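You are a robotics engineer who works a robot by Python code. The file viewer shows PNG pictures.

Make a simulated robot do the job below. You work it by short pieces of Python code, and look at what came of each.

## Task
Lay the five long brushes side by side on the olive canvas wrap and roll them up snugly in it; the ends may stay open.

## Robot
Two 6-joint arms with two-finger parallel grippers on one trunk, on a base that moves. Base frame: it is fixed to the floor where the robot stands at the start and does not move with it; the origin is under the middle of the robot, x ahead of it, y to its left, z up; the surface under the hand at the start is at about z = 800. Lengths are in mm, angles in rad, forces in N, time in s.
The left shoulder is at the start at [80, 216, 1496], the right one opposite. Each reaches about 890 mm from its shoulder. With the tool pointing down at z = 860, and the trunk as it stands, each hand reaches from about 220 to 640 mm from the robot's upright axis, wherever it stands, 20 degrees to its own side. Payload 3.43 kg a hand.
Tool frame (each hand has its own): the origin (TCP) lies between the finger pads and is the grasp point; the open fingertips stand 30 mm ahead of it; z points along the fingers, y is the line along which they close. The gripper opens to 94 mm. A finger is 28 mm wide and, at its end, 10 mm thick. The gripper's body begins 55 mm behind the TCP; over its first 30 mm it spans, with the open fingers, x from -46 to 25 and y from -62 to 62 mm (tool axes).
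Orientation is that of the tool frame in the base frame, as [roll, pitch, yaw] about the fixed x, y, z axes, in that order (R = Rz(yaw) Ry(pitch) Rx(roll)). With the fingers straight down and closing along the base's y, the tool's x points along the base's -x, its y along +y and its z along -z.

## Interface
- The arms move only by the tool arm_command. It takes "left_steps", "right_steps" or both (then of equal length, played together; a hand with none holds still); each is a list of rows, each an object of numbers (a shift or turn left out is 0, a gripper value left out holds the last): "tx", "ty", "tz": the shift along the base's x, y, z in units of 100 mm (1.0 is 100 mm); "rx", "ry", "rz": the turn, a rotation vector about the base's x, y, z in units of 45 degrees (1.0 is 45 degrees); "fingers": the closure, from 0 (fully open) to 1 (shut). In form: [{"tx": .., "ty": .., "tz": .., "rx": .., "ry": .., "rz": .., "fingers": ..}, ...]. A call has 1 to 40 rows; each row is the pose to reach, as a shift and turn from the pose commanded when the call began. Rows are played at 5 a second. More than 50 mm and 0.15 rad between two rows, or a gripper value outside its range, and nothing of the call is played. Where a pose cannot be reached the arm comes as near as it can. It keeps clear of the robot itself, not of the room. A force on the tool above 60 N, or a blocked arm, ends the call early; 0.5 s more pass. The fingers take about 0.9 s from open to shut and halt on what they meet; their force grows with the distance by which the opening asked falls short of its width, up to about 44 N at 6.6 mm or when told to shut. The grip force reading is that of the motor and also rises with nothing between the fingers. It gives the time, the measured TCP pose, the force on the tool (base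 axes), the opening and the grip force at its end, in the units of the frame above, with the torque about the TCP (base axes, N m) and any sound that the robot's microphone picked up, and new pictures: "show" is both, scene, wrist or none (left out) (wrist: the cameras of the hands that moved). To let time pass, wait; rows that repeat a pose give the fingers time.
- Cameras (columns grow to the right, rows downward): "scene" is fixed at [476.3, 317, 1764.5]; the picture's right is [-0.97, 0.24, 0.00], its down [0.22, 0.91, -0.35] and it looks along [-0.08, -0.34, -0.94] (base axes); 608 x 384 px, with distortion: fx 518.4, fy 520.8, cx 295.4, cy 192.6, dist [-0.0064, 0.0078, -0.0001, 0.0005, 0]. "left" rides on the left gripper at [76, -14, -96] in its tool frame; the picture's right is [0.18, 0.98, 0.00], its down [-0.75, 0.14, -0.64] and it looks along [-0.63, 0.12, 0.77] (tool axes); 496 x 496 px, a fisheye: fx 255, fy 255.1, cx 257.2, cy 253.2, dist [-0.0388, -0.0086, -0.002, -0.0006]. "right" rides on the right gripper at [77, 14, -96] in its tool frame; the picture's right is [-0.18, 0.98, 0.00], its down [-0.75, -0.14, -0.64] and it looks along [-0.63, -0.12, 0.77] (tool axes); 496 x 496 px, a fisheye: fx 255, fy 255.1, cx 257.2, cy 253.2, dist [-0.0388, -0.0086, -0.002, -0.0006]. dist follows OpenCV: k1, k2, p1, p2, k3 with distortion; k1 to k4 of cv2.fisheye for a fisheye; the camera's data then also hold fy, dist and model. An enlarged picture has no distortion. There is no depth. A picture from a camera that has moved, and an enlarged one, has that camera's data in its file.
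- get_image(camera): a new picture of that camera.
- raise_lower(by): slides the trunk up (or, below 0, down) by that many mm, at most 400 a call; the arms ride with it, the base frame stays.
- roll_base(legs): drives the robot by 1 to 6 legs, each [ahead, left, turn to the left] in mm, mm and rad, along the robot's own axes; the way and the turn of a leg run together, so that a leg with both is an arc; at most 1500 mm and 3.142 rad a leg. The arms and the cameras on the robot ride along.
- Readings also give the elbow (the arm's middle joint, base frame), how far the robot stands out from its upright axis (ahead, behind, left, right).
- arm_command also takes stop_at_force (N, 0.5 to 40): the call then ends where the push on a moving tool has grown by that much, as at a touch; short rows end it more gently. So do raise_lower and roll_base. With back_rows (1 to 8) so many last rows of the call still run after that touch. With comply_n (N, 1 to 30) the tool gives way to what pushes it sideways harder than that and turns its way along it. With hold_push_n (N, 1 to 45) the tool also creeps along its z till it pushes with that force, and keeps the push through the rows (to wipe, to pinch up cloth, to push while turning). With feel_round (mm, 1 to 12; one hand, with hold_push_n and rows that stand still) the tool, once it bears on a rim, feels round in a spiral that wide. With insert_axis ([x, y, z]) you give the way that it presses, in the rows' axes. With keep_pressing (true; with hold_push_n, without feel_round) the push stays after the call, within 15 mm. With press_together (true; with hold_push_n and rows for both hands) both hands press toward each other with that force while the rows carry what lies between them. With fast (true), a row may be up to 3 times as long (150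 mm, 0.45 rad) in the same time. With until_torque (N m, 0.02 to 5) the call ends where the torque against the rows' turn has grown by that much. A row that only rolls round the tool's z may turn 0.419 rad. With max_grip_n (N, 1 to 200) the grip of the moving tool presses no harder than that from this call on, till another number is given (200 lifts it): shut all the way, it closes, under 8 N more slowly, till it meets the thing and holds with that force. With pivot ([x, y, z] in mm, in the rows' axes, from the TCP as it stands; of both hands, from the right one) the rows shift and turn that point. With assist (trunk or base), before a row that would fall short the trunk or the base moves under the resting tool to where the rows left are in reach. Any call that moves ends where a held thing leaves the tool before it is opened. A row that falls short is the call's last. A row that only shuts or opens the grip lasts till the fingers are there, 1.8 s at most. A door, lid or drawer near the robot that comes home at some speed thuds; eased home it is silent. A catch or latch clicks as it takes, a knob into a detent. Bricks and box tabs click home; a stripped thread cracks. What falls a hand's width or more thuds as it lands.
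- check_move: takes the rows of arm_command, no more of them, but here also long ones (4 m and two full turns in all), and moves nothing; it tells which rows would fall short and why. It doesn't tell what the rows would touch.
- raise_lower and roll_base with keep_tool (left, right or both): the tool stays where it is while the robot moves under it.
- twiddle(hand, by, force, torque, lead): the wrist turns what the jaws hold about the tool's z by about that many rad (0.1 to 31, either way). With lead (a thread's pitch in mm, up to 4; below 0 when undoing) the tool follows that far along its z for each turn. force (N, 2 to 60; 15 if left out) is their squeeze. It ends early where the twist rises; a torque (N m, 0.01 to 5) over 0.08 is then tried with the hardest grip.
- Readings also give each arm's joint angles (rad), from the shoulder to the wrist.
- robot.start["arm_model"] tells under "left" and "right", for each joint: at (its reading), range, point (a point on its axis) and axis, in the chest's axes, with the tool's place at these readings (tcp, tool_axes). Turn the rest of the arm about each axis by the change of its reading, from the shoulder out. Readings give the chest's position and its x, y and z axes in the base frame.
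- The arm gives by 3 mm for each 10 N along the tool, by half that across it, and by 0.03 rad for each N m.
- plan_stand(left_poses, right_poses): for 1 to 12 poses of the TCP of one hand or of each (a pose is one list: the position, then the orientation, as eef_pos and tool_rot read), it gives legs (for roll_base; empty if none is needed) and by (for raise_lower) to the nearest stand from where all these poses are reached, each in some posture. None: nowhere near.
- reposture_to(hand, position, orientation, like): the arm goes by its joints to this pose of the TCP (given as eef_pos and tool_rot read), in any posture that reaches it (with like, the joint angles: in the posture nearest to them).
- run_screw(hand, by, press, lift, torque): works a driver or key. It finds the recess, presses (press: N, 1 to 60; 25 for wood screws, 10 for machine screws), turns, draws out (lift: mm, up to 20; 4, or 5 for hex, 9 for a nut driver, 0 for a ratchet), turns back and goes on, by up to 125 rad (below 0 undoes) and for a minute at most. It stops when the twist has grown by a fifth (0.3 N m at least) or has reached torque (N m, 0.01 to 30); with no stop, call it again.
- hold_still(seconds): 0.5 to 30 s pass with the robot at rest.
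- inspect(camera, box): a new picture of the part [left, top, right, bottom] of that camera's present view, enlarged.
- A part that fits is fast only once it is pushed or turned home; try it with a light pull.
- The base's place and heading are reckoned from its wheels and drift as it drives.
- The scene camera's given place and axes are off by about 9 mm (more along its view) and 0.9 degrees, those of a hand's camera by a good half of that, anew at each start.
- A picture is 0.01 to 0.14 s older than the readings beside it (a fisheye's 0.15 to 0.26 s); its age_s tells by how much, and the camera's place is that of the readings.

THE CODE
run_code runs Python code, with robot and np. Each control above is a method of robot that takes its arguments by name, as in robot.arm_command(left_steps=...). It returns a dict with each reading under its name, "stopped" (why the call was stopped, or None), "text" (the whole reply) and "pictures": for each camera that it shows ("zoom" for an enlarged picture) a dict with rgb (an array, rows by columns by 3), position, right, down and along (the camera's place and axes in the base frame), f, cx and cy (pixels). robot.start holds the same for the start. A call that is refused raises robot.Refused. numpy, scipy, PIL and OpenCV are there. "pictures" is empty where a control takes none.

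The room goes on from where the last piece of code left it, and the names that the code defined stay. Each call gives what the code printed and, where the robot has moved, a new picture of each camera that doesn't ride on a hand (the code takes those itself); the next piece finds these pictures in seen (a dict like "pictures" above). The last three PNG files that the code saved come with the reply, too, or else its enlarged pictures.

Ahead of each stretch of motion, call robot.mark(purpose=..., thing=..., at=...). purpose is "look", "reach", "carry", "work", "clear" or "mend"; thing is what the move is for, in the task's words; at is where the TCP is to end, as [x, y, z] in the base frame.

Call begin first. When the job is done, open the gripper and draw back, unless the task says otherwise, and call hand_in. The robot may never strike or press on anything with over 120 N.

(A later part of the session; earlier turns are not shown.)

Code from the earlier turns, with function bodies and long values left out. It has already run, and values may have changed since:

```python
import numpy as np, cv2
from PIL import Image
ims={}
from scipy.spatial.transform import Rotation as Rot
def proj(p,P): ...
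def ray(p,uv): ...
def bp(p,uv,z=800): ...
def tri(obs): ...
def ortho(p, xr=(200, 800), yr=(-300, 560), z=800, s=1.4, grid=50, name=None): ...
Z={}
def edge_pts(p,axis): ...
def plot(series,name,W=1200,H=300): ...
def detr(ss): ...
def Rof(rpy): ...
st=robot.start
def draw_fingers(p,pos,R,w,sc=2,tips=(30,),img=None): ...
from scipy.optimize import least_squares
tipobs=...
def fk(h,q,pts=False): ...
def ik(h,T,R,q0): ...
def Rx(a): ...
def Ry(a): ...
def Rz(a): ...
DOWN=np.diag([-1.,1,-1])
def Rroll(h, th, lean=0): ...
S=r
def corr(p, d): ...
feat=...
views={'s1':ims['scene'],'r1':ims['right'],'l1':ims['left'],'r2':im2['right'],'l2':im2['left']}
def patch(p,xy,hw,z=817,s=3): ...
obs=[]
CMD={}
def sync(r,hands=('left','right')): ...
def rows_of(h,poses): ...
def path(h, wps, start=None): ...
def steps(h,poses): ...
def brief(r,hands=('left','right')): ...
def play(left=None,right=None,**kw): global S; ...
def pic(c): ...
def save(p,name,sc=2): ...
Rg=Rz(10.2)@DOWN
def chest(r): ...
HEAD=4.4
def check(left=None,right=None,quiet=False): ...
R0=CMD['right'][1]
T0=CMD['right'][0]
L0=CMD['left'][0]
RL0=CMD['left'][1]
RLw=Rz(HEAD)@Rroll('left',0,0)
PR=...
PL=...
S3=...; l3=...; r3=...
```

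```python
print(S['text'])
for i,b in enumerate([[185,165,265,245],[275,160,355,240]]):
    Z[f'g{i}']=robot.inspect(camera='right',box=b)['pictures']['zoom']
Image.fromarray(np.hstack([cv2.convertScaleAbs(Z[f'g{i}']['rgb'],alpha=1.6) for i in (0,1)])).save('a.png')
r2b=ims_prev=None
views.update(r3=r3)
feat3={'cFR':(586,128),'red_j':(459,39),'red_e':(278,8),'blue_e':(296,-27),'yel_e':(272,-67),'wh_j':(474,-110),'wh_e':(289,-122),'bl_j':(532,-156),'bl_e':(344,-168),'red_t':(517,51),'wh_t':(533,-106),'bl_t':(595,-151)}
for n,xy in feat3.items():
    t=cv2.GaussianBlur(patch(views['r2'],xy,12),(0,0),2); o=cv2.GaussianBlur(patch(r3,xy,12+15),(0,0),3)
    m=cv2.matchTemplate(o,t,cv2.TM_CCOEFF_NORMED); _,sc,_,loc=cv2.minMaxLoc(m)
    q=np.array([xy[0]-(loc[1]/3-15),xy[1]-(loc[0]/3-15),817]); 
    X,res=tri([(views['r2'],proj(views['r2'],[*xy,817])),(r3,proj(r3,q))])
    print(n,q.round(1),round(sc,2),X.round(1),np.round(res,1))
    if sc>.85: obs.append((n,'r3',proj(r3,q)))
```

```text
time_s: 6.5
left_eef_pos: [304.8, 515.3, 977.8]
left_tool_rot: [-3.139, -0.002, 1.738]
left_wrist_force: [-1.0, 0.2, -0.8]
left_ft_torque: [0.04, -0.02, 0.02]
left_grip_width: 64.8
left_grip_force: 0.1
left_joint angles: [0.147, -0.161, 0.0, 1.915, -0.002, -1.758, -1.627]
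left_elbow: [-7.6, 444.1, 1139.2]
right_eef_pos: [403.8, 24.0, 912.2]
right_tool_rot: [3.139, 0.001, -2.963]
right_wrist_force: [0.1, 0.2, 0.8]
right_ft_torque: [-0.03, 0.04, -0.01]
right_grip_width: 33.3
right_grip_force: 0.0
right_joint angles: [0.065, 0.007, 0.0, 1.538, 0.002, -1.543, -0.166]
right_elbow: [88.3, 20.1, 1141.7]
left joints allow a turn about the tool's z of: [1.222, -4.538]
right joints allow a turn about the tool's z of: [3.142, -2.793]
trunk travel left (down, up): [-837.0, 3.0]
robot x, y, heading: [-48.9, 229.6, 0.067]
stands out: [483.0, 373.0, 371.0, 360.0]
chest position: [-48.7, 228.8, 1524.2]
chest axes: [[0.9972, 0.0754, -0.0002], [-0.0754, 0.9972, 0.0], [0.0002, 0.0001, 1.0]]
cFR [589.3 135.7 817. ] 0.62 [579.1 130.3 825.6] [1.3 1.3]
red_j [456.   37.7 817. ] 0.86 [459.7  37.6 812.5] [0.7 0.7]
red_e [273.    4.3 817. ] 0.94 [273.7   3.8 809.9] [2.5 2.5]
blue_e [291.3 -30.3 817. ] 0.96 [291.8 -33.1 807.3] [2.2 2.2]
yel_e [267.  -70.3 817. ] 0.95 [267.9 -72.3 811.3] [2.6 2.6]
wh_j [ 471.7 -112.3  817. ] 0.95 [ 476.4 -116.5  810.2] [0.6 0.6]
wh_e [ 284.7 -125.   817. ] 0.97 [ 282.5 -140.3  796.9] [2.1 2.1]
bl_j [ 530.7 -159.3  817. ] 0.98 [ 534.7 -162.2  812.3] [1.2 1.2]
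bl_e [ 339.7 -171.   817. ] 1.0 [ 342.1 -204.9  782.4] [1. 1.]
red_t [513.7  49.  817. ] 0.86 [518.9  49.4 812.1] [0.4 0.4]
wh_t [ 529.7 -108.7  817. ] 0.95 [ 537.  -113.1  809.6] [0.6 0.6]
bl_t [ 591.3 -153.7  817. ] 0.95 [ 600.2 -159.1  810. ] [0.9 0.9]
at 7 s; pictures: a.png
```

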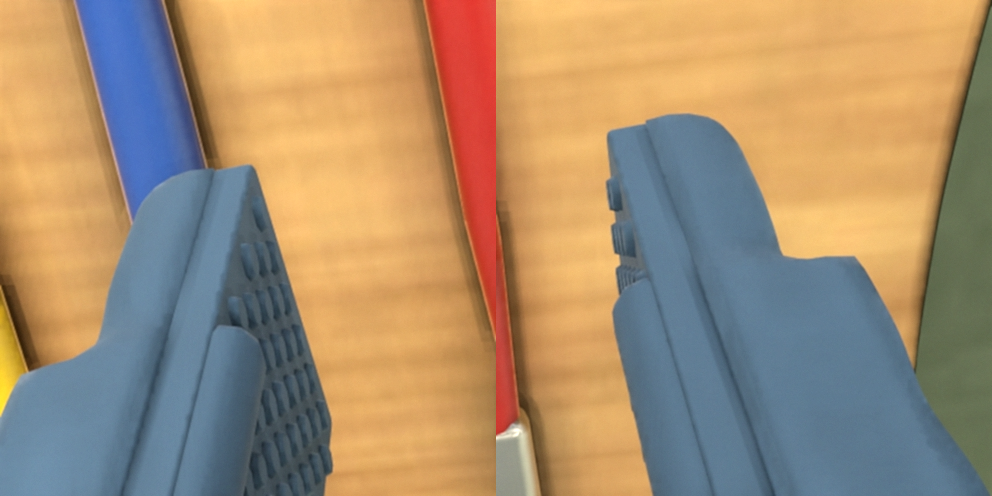

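```python
obs=[o for o in obs if not (o[0]=='wh_j' and o[1]=='s1')]
tips=[] # (hand, picture, uv, sx, sy, w, T, R)
for h in tipobs:
    for (n,uv),(sx,sy) in zip(tipobs[h],[(1,-1),(-1,-1),(1,1),(-1,1)]):
        tips.append((h,Z[n],uv,sx,sy,94.1,np.array(st[h+'_eef_pos']),Rof(st[h+'_tool_rot'])))
def pose_from_cam(h,p):
    # tool pose that goes with a picture, from the nominal mount
    M=np.stack([p['right'],p['down'],p['along']],1); R=M@MOUNT[h][1].T
    return p['position']-R@MOUNT[h][0],R
MOUNT={'right':(np.array([77,14,-96.]),DOWN.T@np.stack([ims['right'][k] for k in('right','down','along')],1)),
       'left':(np.array([76,-14,-96.]),DOWN.T@np.stack([ims['left'][k] for k in('right','down','along')],1))}
for h,p,r_ in [('right',ims['right'],st),('right',r3,S3),('left',ims['left'],st),('left',l3,S3)]:
    print(h,(Rof(r_[h+'_tool_rot']).T@(p['position']-r_[h+'_eef_pos'])).round(1))
tips+= [('right',Z['g0'],(251,166),1,-1,33.3,None,None),('right',Z['g1'],(608-496,131),1,1,33.3,None,None)]
names=sorted(set(o[0] for o in obs))
hz={n:(0.8 if n[0]=='c' else 9 if n.endswith('_j') else 6 if n.endswith('_t') else 4.5) for n in names}
def getcam(v,x):
    d={'s':x[0:6],'r':x[6:12],'l':x[12:18]}[v[0]]; q=corr(views[v],d)
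    if v in('s1',) : return q
    if v.endswith('1'):
        Ro=Rot.from_euler('z',x[20]).as_matrix()
        q['position']=Ro@q['position']+[x[18],x[19],0]
        for k in('right','down','along'): q[k]=Ro@q[k]
    return q
def resid(x):
    cams={v:getcam(v,x) for v in views}; out=[]
    Pn={n:np.array([x[24+2*i],x[25+2*i],x[21]+hz[n]]) for i,n in enumerate(names)}
    for n,v,uv in obs: out+=list((proj(cams[v],Pn[n])-uv)/0.8)
    for h,p,uv,sx,sy,w,_,_ in tips:
        T,R=pose_from_cam(h,p); q=corr(p,x[6:12] if h=='right' else x[12:18])
        out+=list((proj(q,T+R@[sx*x[22],sy*(w/2+x[23]),30])-uv)/4)
    out+=list(x[0:3]/.012)+list(x[3:6]/8)+list(x[6:9]/.007)+list(x[9:12]/4)+list(x[12:15]/.007)+list(x[15:18]/4)+[x[18]/4,x[19]/4,x[20]/.008,(x[22]-14)/.7,(x[23]-2.5)/2]
    return np.array(out)
x0=np.r_[np.zeros(21),812,14,2.5,np.ravel([feat[n] for n in names])]
sol=least_squares(resid,x0,loss='soft_l1',x_scale='jac'); x=sol.x
C=np.linalg.inv(sol.jac.T@sol.jac); sd=np.sqrt(np.diag(C))
np.set_printoptions(suppress=True,linewidth=160)
print('scene',x[:6].round(3),'\nright',x[6:12].round(3),'\nleft',x[12:18].round(3),'\nodo',x[18:21].round(3),'table',x[21].round(1),'+-',sd[21].round(1),x[22:24].round(1))
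print('rms',np.sqrt(np.mean(sol.fun**2)),np.abs(sol.fun).max())
CAL={'scene':x[:6].copy(),'right':x[6:12].copy(),'left':x[12:18].copy()}
FP={n:x[24+2*i:26+2*i].copy() for i,n in enumerate(names)}
print({n:v.round(1).tolist() for n,v in FP.items()})
ZT=x[21]
ortho(corr(r3,CAL['right']),xr=(260,620),yr=(-190,130),z=ZT+6,s=2.6,name='a.png')
ortho(corr(ims['scene'],CAL['scene']),xr=(260,620),yr=(-190,130),z=ZT+6,s=2.6,name='b.png')
```

```text
right [ 76.9  14.6 -94.3]
right [ 76.7  14.1 -95.4]
left [ 78.3 -15.  -96.7]
left [ 74.  -15.2 -96.6]
scene [-0.008 -0.012  0.002 -3.145  2.233 11.037] 
right [ 0.008 -0.015  0.006 -1.25   5.15  14.028] 
left [-0.004  0.003 -0.006  1.77  -2.864  7.848] 
odo [ 0.253  0.804 -0.001] table 802.2 +- 1.9 [14.1  1.7]
rms 0.5276111234799096 3.506919610498688
{'bl_e': [348.3, -178.6], 'bl_j': [537.2, -163.2], 'bl_t': [601.4, -160.3], 'blue_e': [301.3, -33.7], 'blue_j': [491.6, -13.9], 'cFL': [571.9, 420.0], 'cFR': [598.2, 119.3], 'cNR': [258.6, 96.7], 'red_e': [283.3, 1.9], 'red_j': [465.9, 33.2], 'red_t': [524.8, 43.6], 'wh_e': [293.3, -129.9], 'wh_j': [479.9, -116.0], 'wh_t': [539.6, -114.3], 'yel_e': [276.0, -74.3], 'yel_j': [471.6, -52.0], 'yel_t': [532.7, -45.2]}
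at 7 s; pictures: a.png, b.png
```

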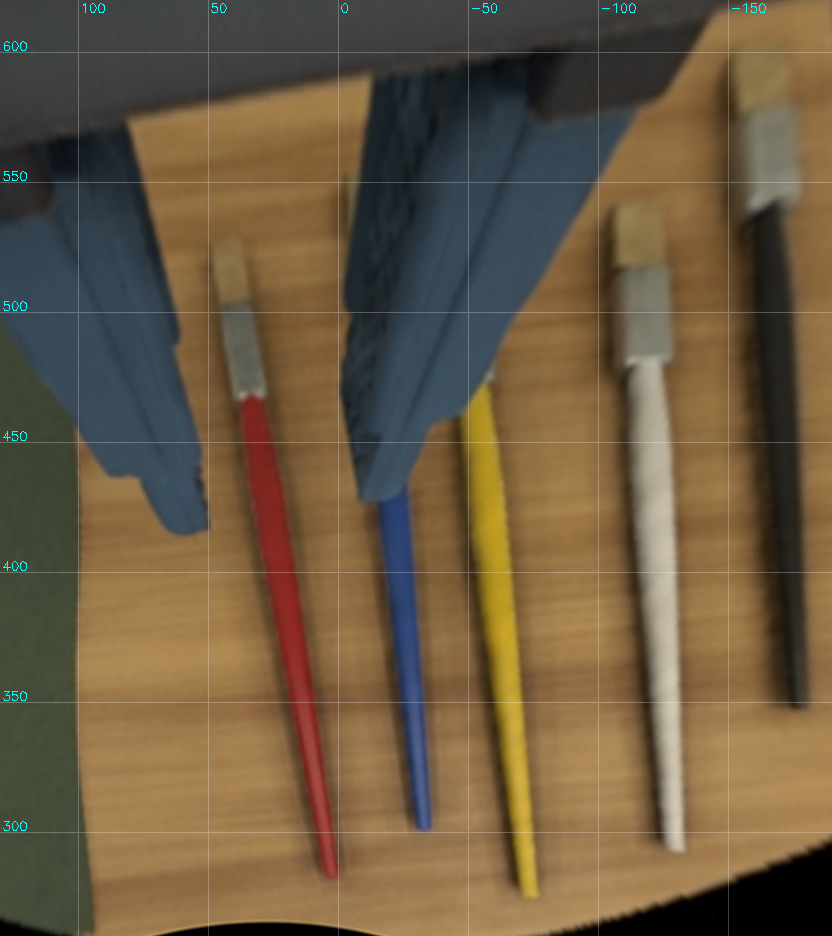

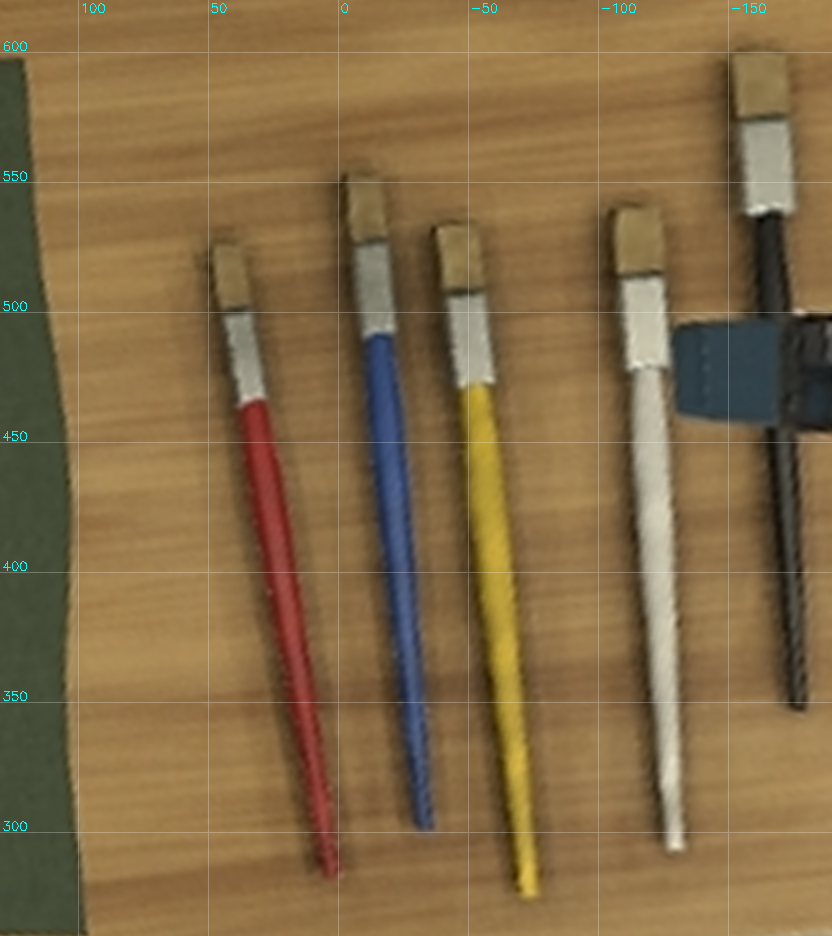

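```python
def cam(c):
    return corr(pic(c),CAL[c])
def zoom(c,box): return corr(robot.inspect(camera=c,box=box)['pictures']['zoom'],CAL[c])
for h in('left','right'): CMD[h][0]=CMD[h][0]+[0,0,17.5]
BR={'red':(FP['red_t'],FP['red_e']),'blue':(np.array([553.,-9.5]),FP['blue_e']),'yellow':(FP['yel_t'],FP['yel_e']),'white':(FP['wh_t'],FP['wh_e']),'black':(FP['bl_t'],FP['bl_e'])}
def grasp_of(n):
    a,b=BR[n]; d=a-b
    return (a+b)/2,np.degrees(np.arctan2(d[1],d[0])),np.linalg.norm(d)
for n in BR: print(n,grasp_of(n))
m,a,_=grasp_of('red')
P=path('right',[(np.array([m[0],m[1],842.]),Rz(a)@DOWN,28,5)])
if check(right=P): play(right=P)
print(S['left_eef_pos'])
```

```text
red (array([404.01803305,  22.73394501]), np.float64(9.794295206654846), np.float64(245.04834920429846))
blue (array([427.16629759, -21.61731246]), np.float64(5.500408299401033), np.float64(252.83156387475665))
yellow (array([404.35100072, -59.77233061]), np.float64(6.475942531528901), np.float64(258.4385743352148))
white (array([ 416.42962076, -122.08469359]), np.float64(3.6374065067517938), np.float64(246.7406511838708))
black (array([ 474.8569161 , -169.46182346]), np.float64(4.142846594775832), np.float64(253.6809106885961))
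check 5 [(20.9, 0.002)] every row is in reach
t 7.9 stopped: None chest z 1524.2
  right [403.1, 22.2, 843.1] err [-0.9 -0.5  1.1] [0.001 0.    0.002] w 28.8 gf 0.0 F [0.1, 0.3, 0.4] q [0.07, 0.06, 0.0, 1.25, 0.0, -1.31, -0.16]
  | right joints allow a turn about the tool's z of: [3.142, -2.793]
[305.5, 515.2, 979.0]
at 8 s; pictures: scene
```

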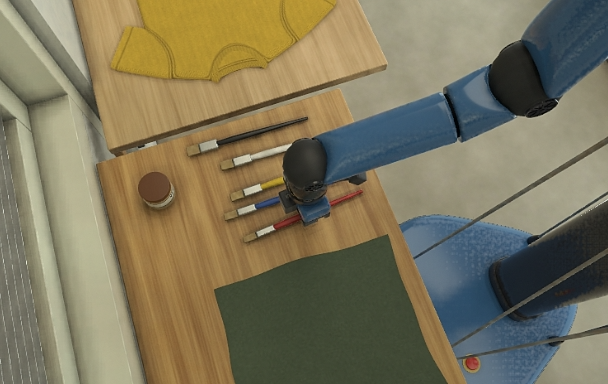

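```python
r4=pic('right'); S4=S; save(r4,'a.png')
ortho(corr(r4,CAL['right']),xr=(260,560),yr=(-150,130),z=ZT+6,s=3,name='b.png')
```

```text
at 8 s; pictures: a.png, b.png
```

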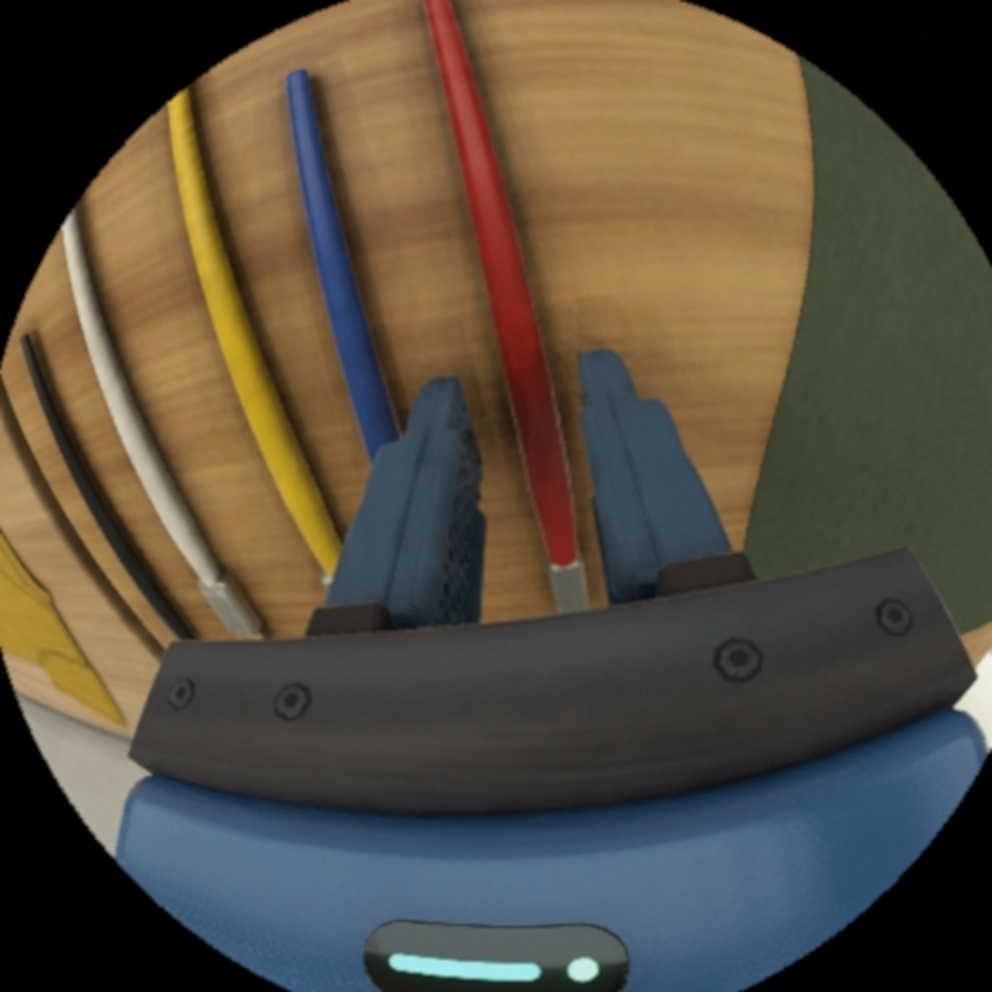

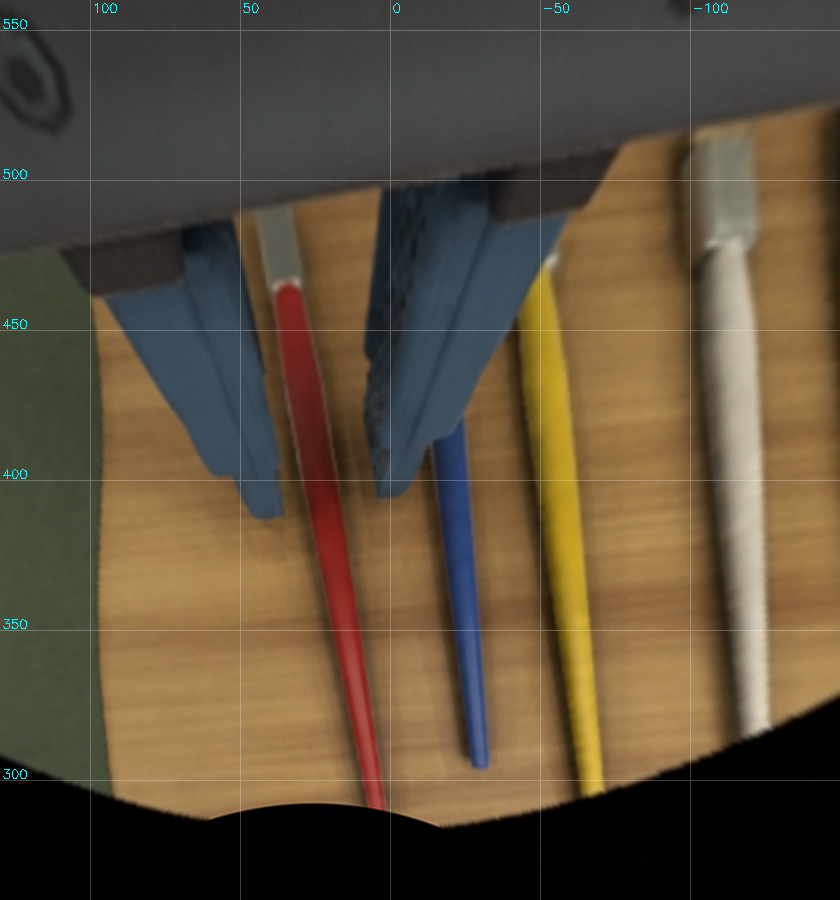

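```python
views['r4']=r4
c3=corr(r3,CAL['right']); c4=corr(r4,CAL['right'])
for n in ['blue_e','bl_e','red_j','wh_j']:
    X=np.r_[FP[n],ZT+hz[n]]
    t=cv2.GaussianBlur(patch(c3,FP[n],10,z=X[2]),(0,0),2); o=cv2.GaussianBlur(patch(c4,FP[n],10+14,z=X[2]),(0,0),2)
    m_=cv2.matchTemplate(o,t,cv2.TM_CCOEFF_NORMED); _,sc,_,loc=cv2.minMaxLoc(m_)
    q=np.array([X[0]-(loc[1]/3-14),X[1]-(loc[0]/3-14),X[2]])
    Y,res=tri([(c3,proj(c3,X)),(c4,proj(c4,q))])
    print(n,X.round(1),q.round(1),round(sc,2),Y.round(1),np.round(res,1))
    # carry the match over relative to where r3 saw the point
    u3=[o_[2] for o_ in obs if o_[0]==n and o_[1]=='r3'][0]
    dq=bp(c3,u3,X[2])-X
    obs.append((n,'r4',proj(c4,q+dq)))
sol=least_squares(resid,x,loss='soft_l1',x_scale='jac'); x=sol.x
C=np.linalg.inv(sol.jac.T@sol.jac); sd=np.sqrt(np.diag(C))
print('scene',x[:6].round(3),'\nright',x[6:12].round(3),'\nleft',x[12:18].round(3),'\nodo',x[18:21].round(3),'table',x[21].round(1),'+-',sd[21].round(1),x[22:24].round(1))
for (n,v,_),e in zip(obs,sol.fun[:2*len(obs)].reshape(-1,2)):
    if np.abs(e).max()>1.2: print(n,v,e.round(1))
print(r4['position'],r4['age_s'],S4['right_eef_pos'])
```

```text
blue_e [301.3 -33.7 806.7] [304.7 -30.7 806.7] 0.99 [296.7 -41.9 779.8] [0.7 0.7]
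bl_e [ 348.3 -178.6  806.7] [ 352.  -170.   806.7] 0.96 [ 351.4 -193.6  791.9] [2.3 2.3]
red_j [465.9  33.2 811.2] [461.5  34.2 811.2] 0.97 [473.3  34.5 800.1] [0.8 0.8]
wh_j [ 479.9 -116.   811.2] [ 476.6 -109.   811.2] 0.97 [ 490.1 -123.9  798.9] [1.5 1.5]
scene [-0.01  -0.013  0.001 -3.246  2.294  6.633] 
right [ 0.005 -0.007  0.008 -2.334  4.751 14.082] 
left [-0.008  0.012 -0.004  0.461 -3.45   8.098] 
odo [ 0.883 -0.249 -0.001] table 798.6 +- 1.9 [14.1  1.6]
cFR l2 [-1.5  0.5]
blue_e r3 [1.6 2.1]
wh_e r3 [1.5 0.2]
blue_e r4 [-2.6 -1.3]
bl_e r4 [-4.7 -1.4]
red_j r4 [-0.7  3.3]
wh_j r4 [-3.5  1.6]
[325.5  23.3 937. ] 0.242 [403.1, 22.2, 843.1]
at 8 s; pictures: none, as the robot has not moved
```

```python
import time
time.sleep(0.6)
g=robot.get_image(camera='right'); r5=g['pictures']['right']; print({k:v for k,v in g.items() if k!='pictures'})
print(r5['position'],r5['age_s'],np.abs(r5['rgb'].astype(int)-r4['rgb']).mean())
Image.fromarray(np.clip(128+3*(r5['rgb'].astype(int)-r4['rgb']),0,255).astype(np.uint8)).save('a.png')
```

```text
{'stopped': None, 'text': 'taken', 'taken': ''}
[325.5  23.3 937. ] 0.242 5.390875661203608
at 8 s; pictures: a.png
```

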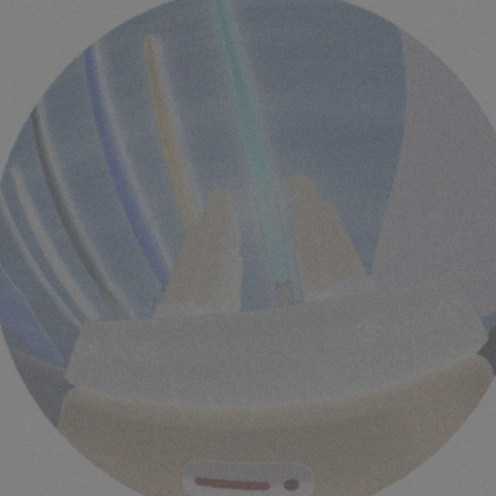

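```python
S=robot.hold_still(seconds=0.5); print(S['time_s'],S['right_eef_pos'],S['left_eef_pos'])
r5=pic('right'); views['r4']=r5
obs=[o for o in obs if o[1]!='r4']
c3=corr(r3,CAL['right']); c4=corr(r5,CAL['right'])
for n in ['blue_e','bl_e','red_j','wh_j']:
    X=np.r_[FP[n],ZT+hz[n]]
    t=cv2.GaussianBlur(patch(c3,FP[n],10,z=X[2]),(0,0),2); o=cv2.GaussianBlur(patch(c4,FP[n],10+14,z=X[2]),(0,0),2)
    m_=cv2.matchTemplate(o,t,cv2.TM_CCOEFF_NORMED); _,sc,_,loc=cv2.minMaxLoc(m_)
    q=np.array([X[0]-(loc[1]/3-14),X[1]-(loc[0]/3-14),X[2]])
    print(n,X.round(1),q.round(1),round(sc,2))
    u3=[o_[2] for o_ in obs if o_[0]==n and o_[1]=='r3'][0]
    obs.append((n,'r4',proj(c4,q+bp(c3,u3,X[2])-X)))
r3_0=dict(r3); last=PR[-2][0]-PR[-1][0]; print('last step',last)
for lag in (0,.2,.4,.6):
    views['r3']=dict(r3_0,position=r3_0['position']+lag*last)
    s_=least_squares(resid,x,loss='soft_l1',x_scale='jac'); print(lag,round(s_.cost,1),'table',s_.x[21].round(1),s_.x[6:12].round(3),s_.x[18:21].round(3))
```

```text
8.4 [401.3, 22.0, 844.3] [305.4, 515.2, 979.0]
blue_e [301.3 -33.7 806.7] [300.7 -31.1 806.7] 0.99
bl_e [ 348.3 -178.6  806.7] [ 352.  -174.3  806.7] 0.86
red_j [465.9  33.2 811.2] [464.5  35.8 811.2] 0.96
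wh_j [ 479.9 -116.   811.2] [ 478.6 -113.3  811.2] 0.97
last step [0.83272472 3.0233431  2.17286764]
0 28.8 table 800.3 [ 0.009 -0.009  0.007 -2.058  5.198 14.126] [ 0.556  0.191 -0.   ]
0.2 27.2 table 800.8 [ 0.009 -0.008  0.007 -2.198  5.287 14.047] [ 0.606  0.501 -0.   ]
0.4 26.3 table 801.5 [ 0.01  -0.008  0.007 -2.29   5.353 13.96 ] [0.631 0.888 0.   ]
0.6 26.3 table 802.3 [ 0.01  -0.007  0.007 -2.335  5.395 13.859] [0.636 1.361 0.   ]
at 8 s; pictures: scene
```

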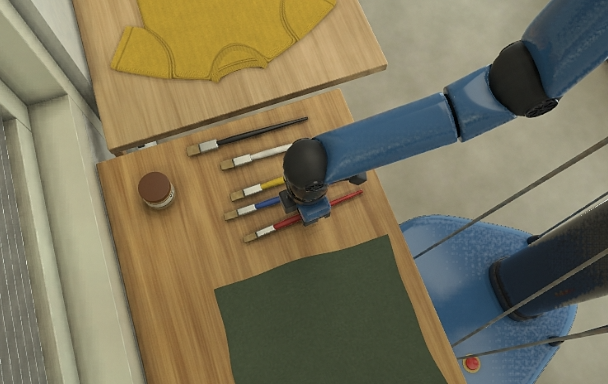

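```python
views['r3']=dict(r3_0,position=r3_0['position']+.4*last)
sol=least_squares(resid,x,loss='soft_l1',x_scale='jac'); x=sol.x
CAL={'scene':x[:6].copy(),'right':x[6:12].copy(),'left':x[12:18].copy()}
FP={n:x[24+2*i:26+2*i].copy() for i,n in enumerate(names)}; ZT=801.
print({n:v.round(1).tolist() for n,v in FP.items()})
T,R,w=CMD['right']; Tg=np.array([T[0],T[1]+.5,831.5])
P=[(T+[0,.3,-7],R,24),(Tg,R,20),(Tg,R,0)]
r=play(right=P,max_grip_n=15)
```

```text
{'bl_e': [349.9, -177.0], 'bl_j': [538.0, -161.1], 'bl_t': [602.1, -157.9], 'blue_e': [301.0, -32.0], 'blue_j': [491.9, -12.0], 'cFL': [571.8, 421.5], 'cFR': [598.3, 121.4], 'cNR': [258.5, 97.6], 'red_e': [283.2, 3.0], 'red_j': [466.2, 35.4], 'red_t': [525.4, 45.6], 'wh_e': [293.9, -128.7], 'wh_j': [480.4, -114.0], 'wh_t': [540.3, -112.2], 'yel_e': [276.2, -73.6], 'yel_j': [472.0, -50.0], 'yel_t': [533.1, -43.1]}
t 10.2 stopped: None chest z 1524.2
  right [402.0, 22.0, 831.5] err [-2.  -1.2  0. ] [0.001 0.    0.001] w 11.4 gf 16.3 F [-0.6, 0.2, 0.2] q [0.07, 0.07, 0.0, 1.2, 0.0, -1.27, -0.16]
  | right joints allow a turn about the tool's z of: [3.142, -2.793]
at 10 s; pictures: scene
```

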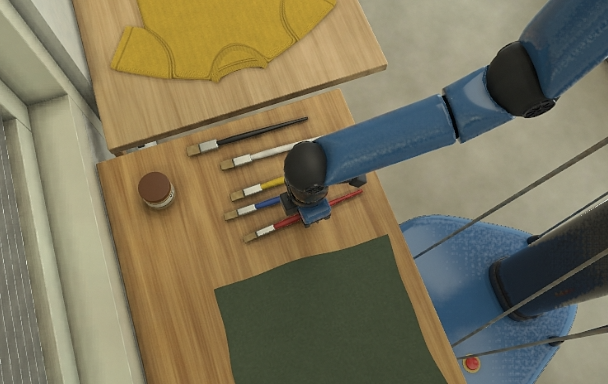

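```python
ortho(corr(views['r2'],CAL['right']),xr=(190,630),yr=(50,480),z=ZT+1,s=2.2,name='a.png')
ortho(cam('scene'),xr=(190,630),yr=(50,480),z=ZT+1,s=2.2,name='b.png')
ortho(cam('left'),xr=(190,630),yr=(50,480),z=ZT+1,s=2.2,name='c.png')
```

```text
at 10 s; pictures: a.png, b.png, c.png
```

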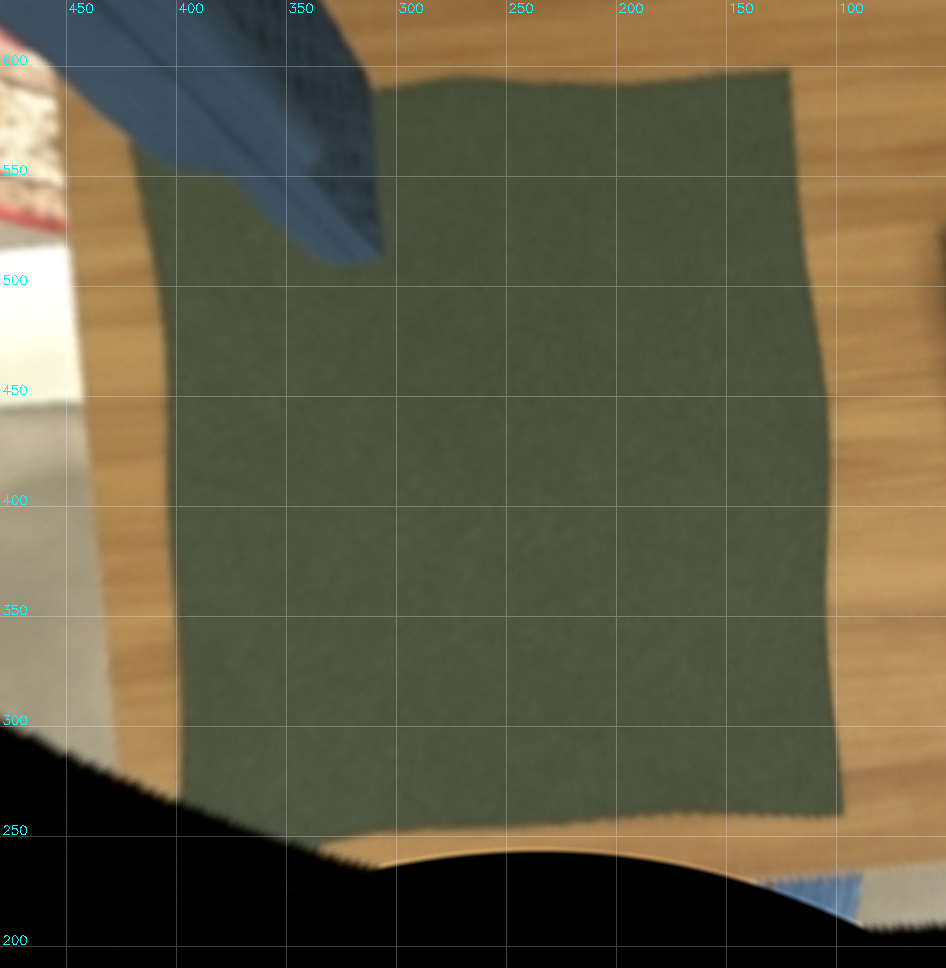

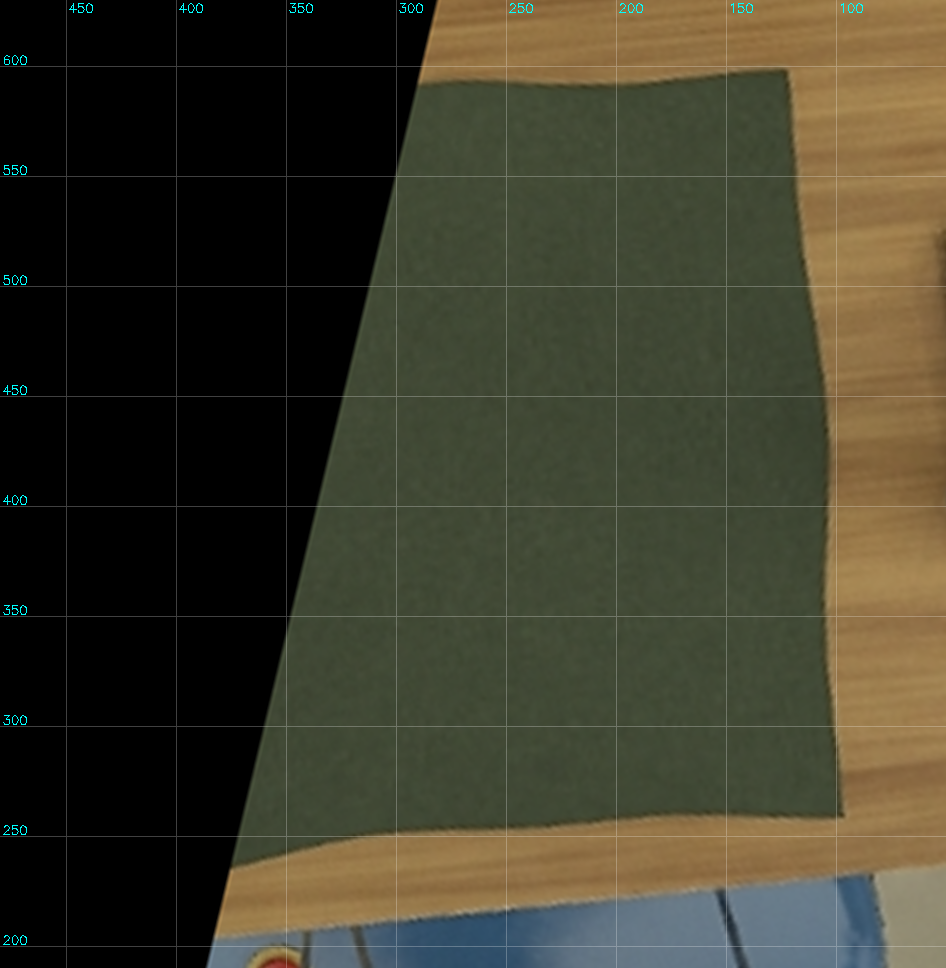

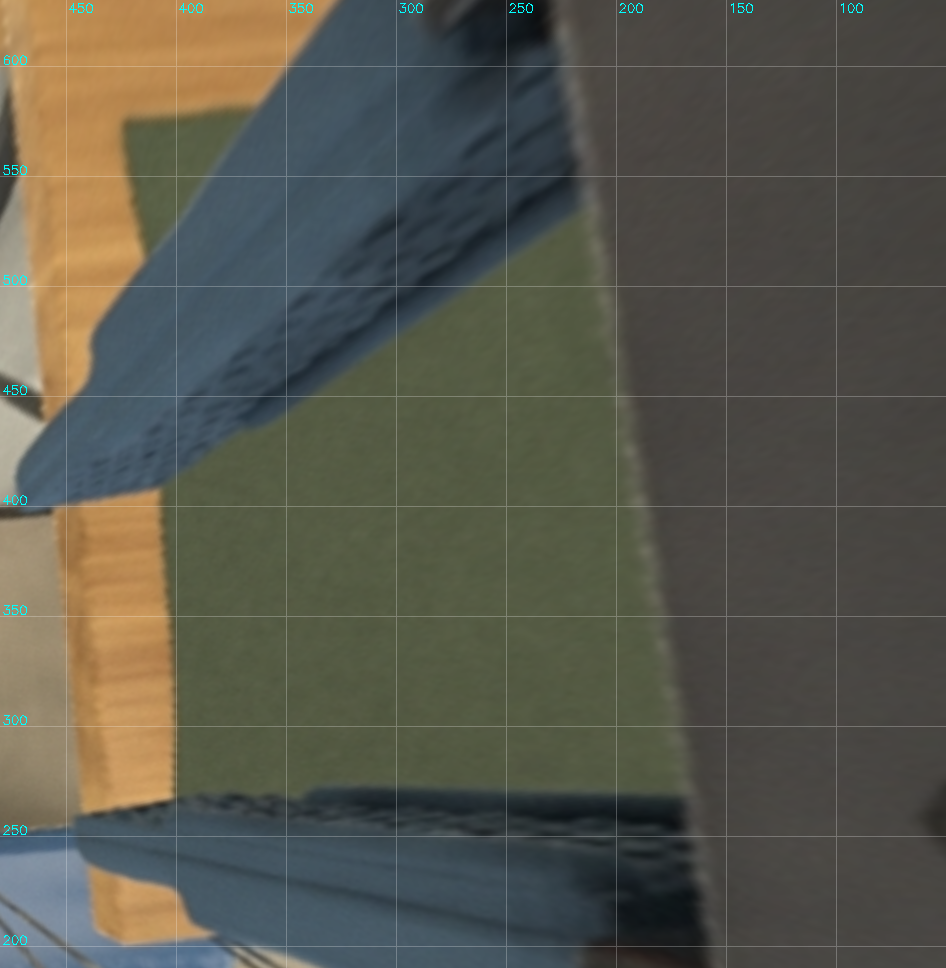

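```python
HEAD=4.3; O=np.array([252,246.,ZT]); RW=Rz(HEAD)
def W(u,v,h): return O+RW@np.array([u,v,h],float)
def Winv(P): return (np.asarray(P,float)-O)@RW
def trap(t,a=.25):
    t=np.clip(t,0,1); v=1/(1-a)
    return np.where(t<a,.5*v*t*t/a,np.where(t>1-a,1-.5*v*(1-t)**2/a,v*(t-a/2)))
def sm(t): t=np.clip(t,0,1); return t*t*(3-2*t)
def hop(A,B,n,zs,lead=1.5,tail=2.5,wspan=None,a=.2):
    # up, across with the turn, down, in one flowing path
    out=[]; rv=Rot.from_matrix(B[1]@A[1].T).as_rotvec()
    for i in range(1,n+1):
        s=float(trap((i-lead)/(n-lead-tail),a)); T=A[0]+(B[0]-A[0])*s
        T[2]=A[0][2]+(zs-A[0][2])*sm(i/4.5)+(B[0][2]-zs)*sm((i-(n-5.5))/5.5)
        ws=wspan or (2,n-5)
        out.append((T,Rot.from_rotvec(rv*s).as_matrix()@A[1],A[2]+(B[2]-A[2])*sm((i-ws[0])/(ws[1]-ws[0]))))
    return out
RP=RW@Rroll('right',0,0)
US=dict(red=52,blue=74.5,yellow=97,white=119.5,black=142)
def carry(n,dv=0):
    B=(W(US[n],dv,32.5),RP,0)
    P=hop(CMD['right'],B,17,885.)
    if check(right=P):
        robot.mark(purpose='carry',thing=n+' brush',at=B[0].round().tolist())
        return play(right=P)
carry('red',-1)
p=cam('right'); save(p,'a.png')
ortho(p,xr=(200,450),yr=(60,440),z=ZT+6,s=3,name='b.png')
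```

```text
check 17 [(23.8, 0.142)] every row is in reach
t 14.0 stopped: None chest z 1524.2
  right [301.9, 248.8, 834.4] err [-2.  -0.1  0.9] [-0.001 -0.002  0.003] w 11.4 gf 16.5 F [0.0, 0.5, -0.2] q [-0.66, 0.03, 0.0, 1.25, -0.0, -1.28, -0.92]
  | right joints allow a turn about the tool's z of: [3.84, -2.094]
at 14 s; pictures: scene, a.png, b.png
```

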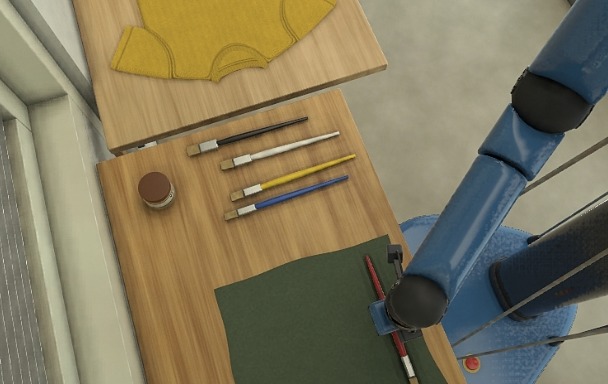

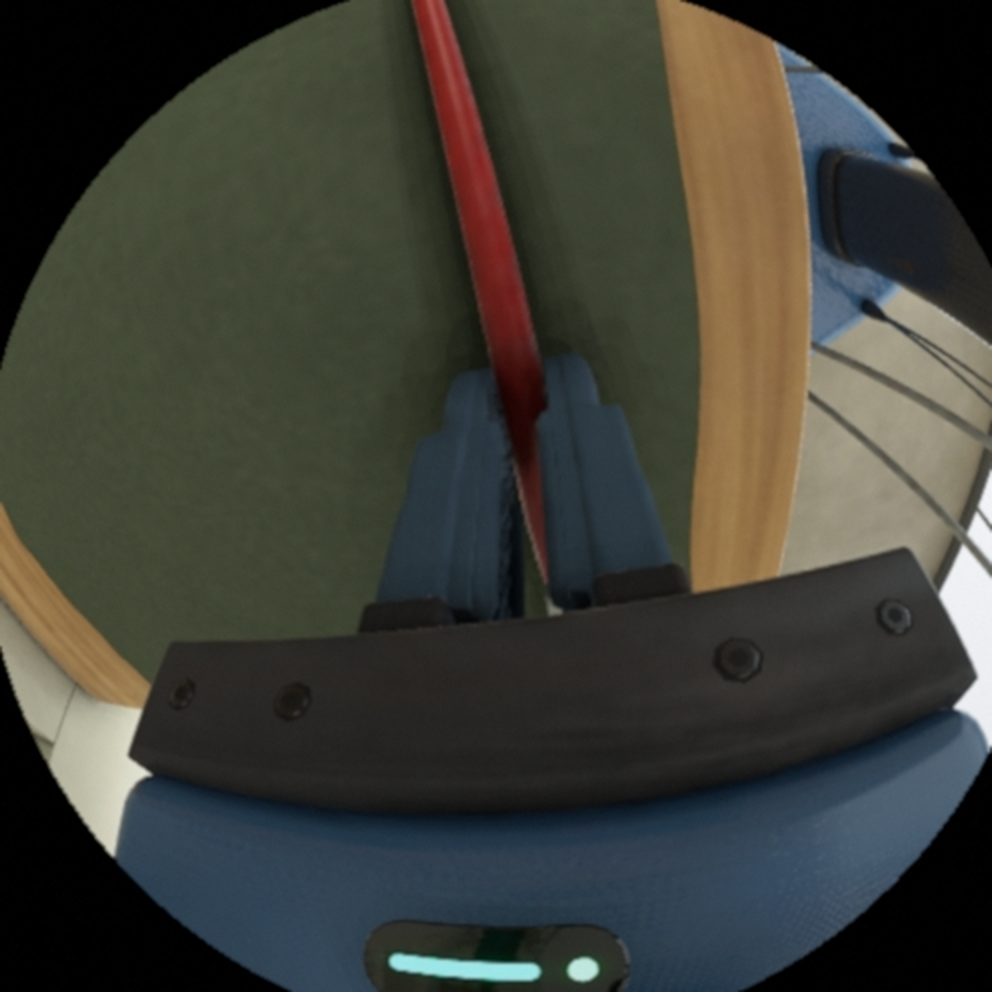

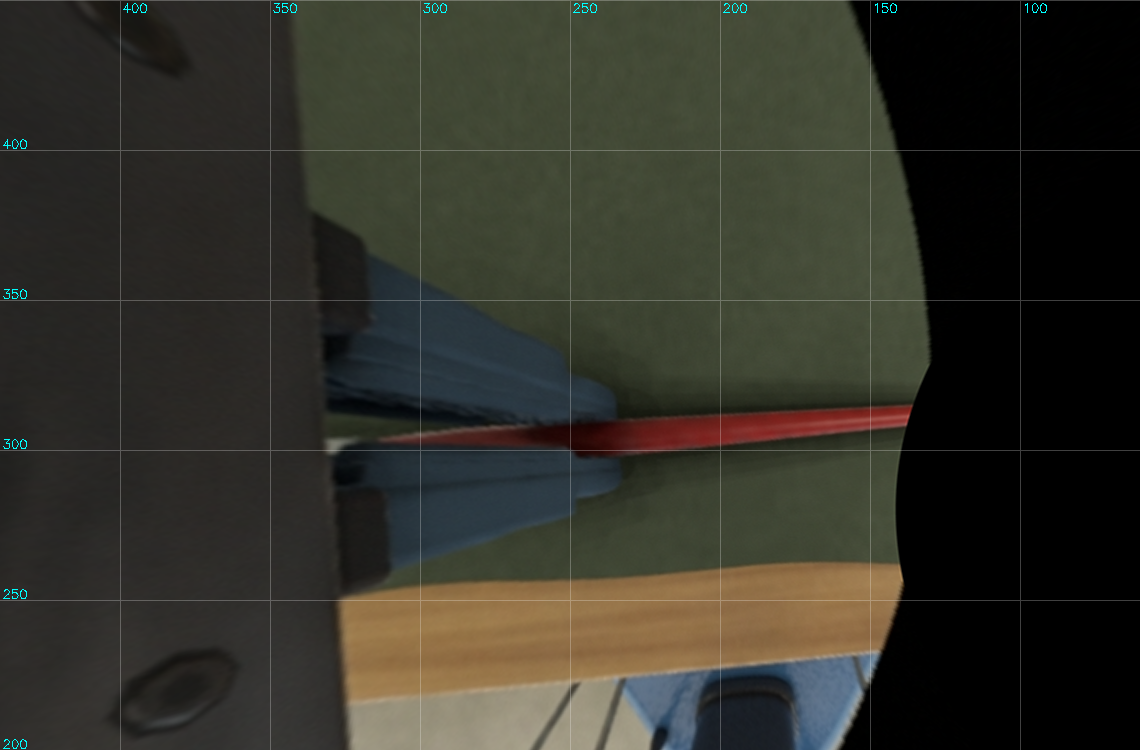

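```python
BR={'blue':(np.array([553.3,-7.6]),FP['blue_e']),'yellow':(FP['yel_t'],FP['yel_e']),'white':(FP['wh_t'],FP['wh_e']),'black':(FP['bl_t'],FP['bl_e'])}
def fetch(n,wrel):
    m,a,_=grasp_of(n); T,R,_=CMD['right']
    B=(np.array([m[0]+1,m[1],831.5]),Rz(a)@DOWN,26)
    P=[(T,R,wrel)]+hop((T,R,wrel),B,18,882.,lead=2,tail=3,wspan=(3,10))+[(B[0],B[1],0)]
    if check(right=P):
        robot.mark(purpose='reach',thing=n+' brush',at=B[0].round().tolist())
        return play(right=P)
r=fetch('blue',17)
if r and not r['stopped'] and 8<r['right_grip_width']<15:
    ortho(cam('scene'),xr=(200,620),yr=(-200,400),z=ZT+6,s=2,name='a.png')
    carry('blue',0)
    p=cam('right'); ortho(p,xr=(200,450),yr=(60,440),z=ZT+6,s=3,name='b.png')
```

```text
check 20 [(28.5, 0.149)] every row is in reach
t 20.1 stopped: None chest z 1524.2
  right [426.8, -18.3, 832.0] err [-1.3  1.5  0.5] [0.001 0.    0.003] w 11.4 gf 16.8 F [-0.9, 0.2, 1.2] q [0.18, 0.15, 0.0, 1.1, 0.0, -1.25, -0.2]
  | right joints allow a turn about the tool's z of: [3.142, -2.793]
check 17 [(27.9, 0.149)] every row is in reach
t 24.0 stopped: None chest z 1524.1
  right [325.3, 250.8, 832.2] err [-1.  -0.8 -1.3] [-0.004  0.     0.002] w 11.4 gf 17.0 F [1.7, -0.8, 7.3] q [-0.62, 0.09, 0.0, 1.18, -0.0, -1.27, -0.95]
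  | right joints allow a turn about the tool's z of: [3.84, -1.92]
at 24 s; pictures: scene, a.png, b.png
```

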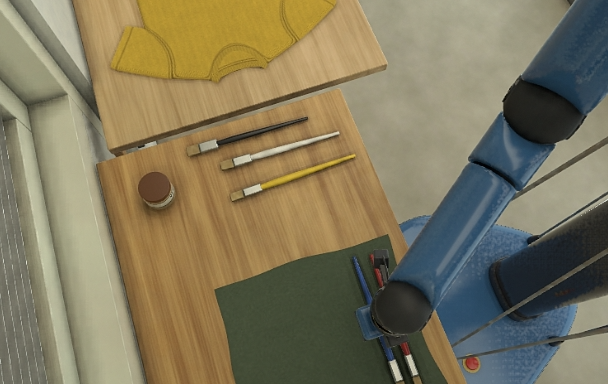

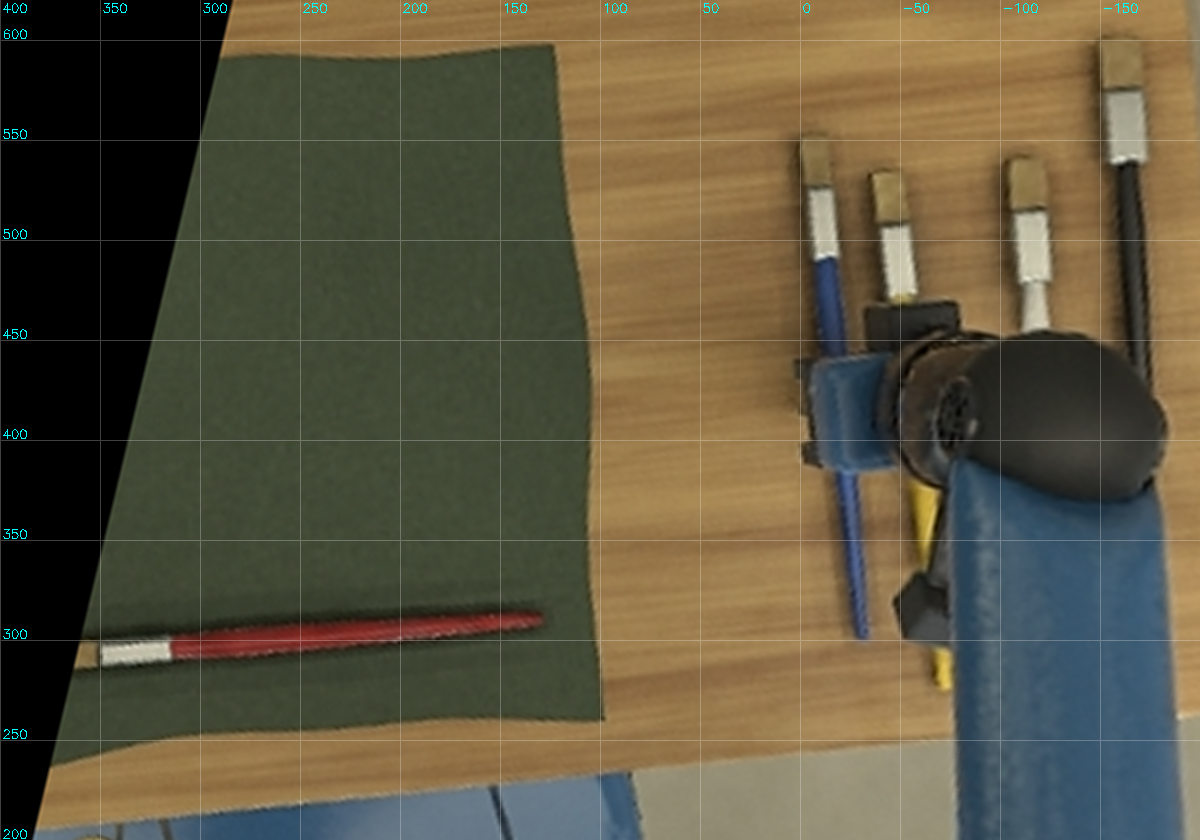

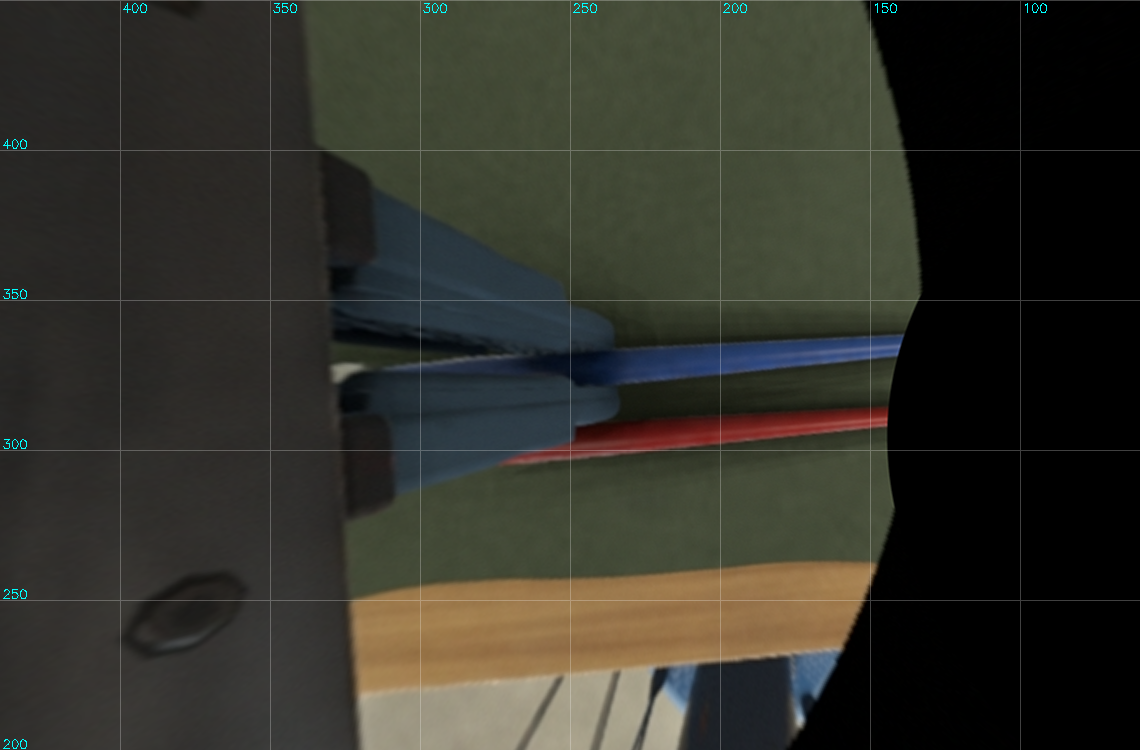

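```python
def carry(n,dv=0,N=18):
    B=(W(US[n],dv,34.2),RP,0)
    P=hop(CMD['right'],B,N,882.)
    if check(right=P):
        robot.mark(purpose='carry',thing=n+' brush',at=B[0].round().tolist())
        return play(right=P)
def fetch(n,wrel,N=19,up=0):
    m,a,_=grasp_of(n); T,R,_=CMD['right']; T=T+[0,0,up]
    B=(np.array([m[0]+1,m[1],832.]),Rz(a)@DOWN,26)
    P=[(T,R,wrel)]+hop((T,R,wrel),B,N,882.,lead=2,tail=3,wspan=(3,10))+[(B[0],B[1],0)]
    if check(right=P):
        robot.mark(purpose='reach',thing=n+' brush',at=B[0].round().tolist())
        return play(right=P)
r=fetch('yellow',16,up=2)
if r and not r['stopped'] and 8<r['right_grip_width']<15:
    ortho(cam('scene'),xr=(200,620),yr=(-200,400),z=ZT+6,s=2,name='a.png')
    carry('yellow',0)
    p=cam('right'); ortho(p,xr=(200,450),yr=(60,440),z=ZT+6,s=3,name='b.png')
```

```text
check 21 [(28.6, 0.136)] every row is in reach
t 29.9 stopped: None chest z 1524.8
  right [404.2, -58.8, 832.8] err [-1.5 -0.5  0.8] [-0.    -0.002  0.   ] w 11.5 gf 15.7 F [0.7, 1.0, -0.1] q [0.29, 0.1, 0.0, 1.17, -0.0, -1.26, -0.34]
  | right joints allow a turn about the tool's z of: [3.316, -2.618]
check 18 [(28.3, 0.136)] every row is in reach
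t 33.9 stopped: None chest z 1524.8
  right [347.8, 254.4, 836.0] err [-0.9  1.1  0.8] [-0.001 -0.001 -0.003] w 11.4 gf 15.7 F [0.1, 0.0, 0.0] q [-0.58, 0.15, 0.0, 1.12, -0.0, -1.26, -0.98]
  | right joints allow a turn about the tool's z of: [3.84, -1.92]
at 34 s; pictures: scene, a.png, b.png
```

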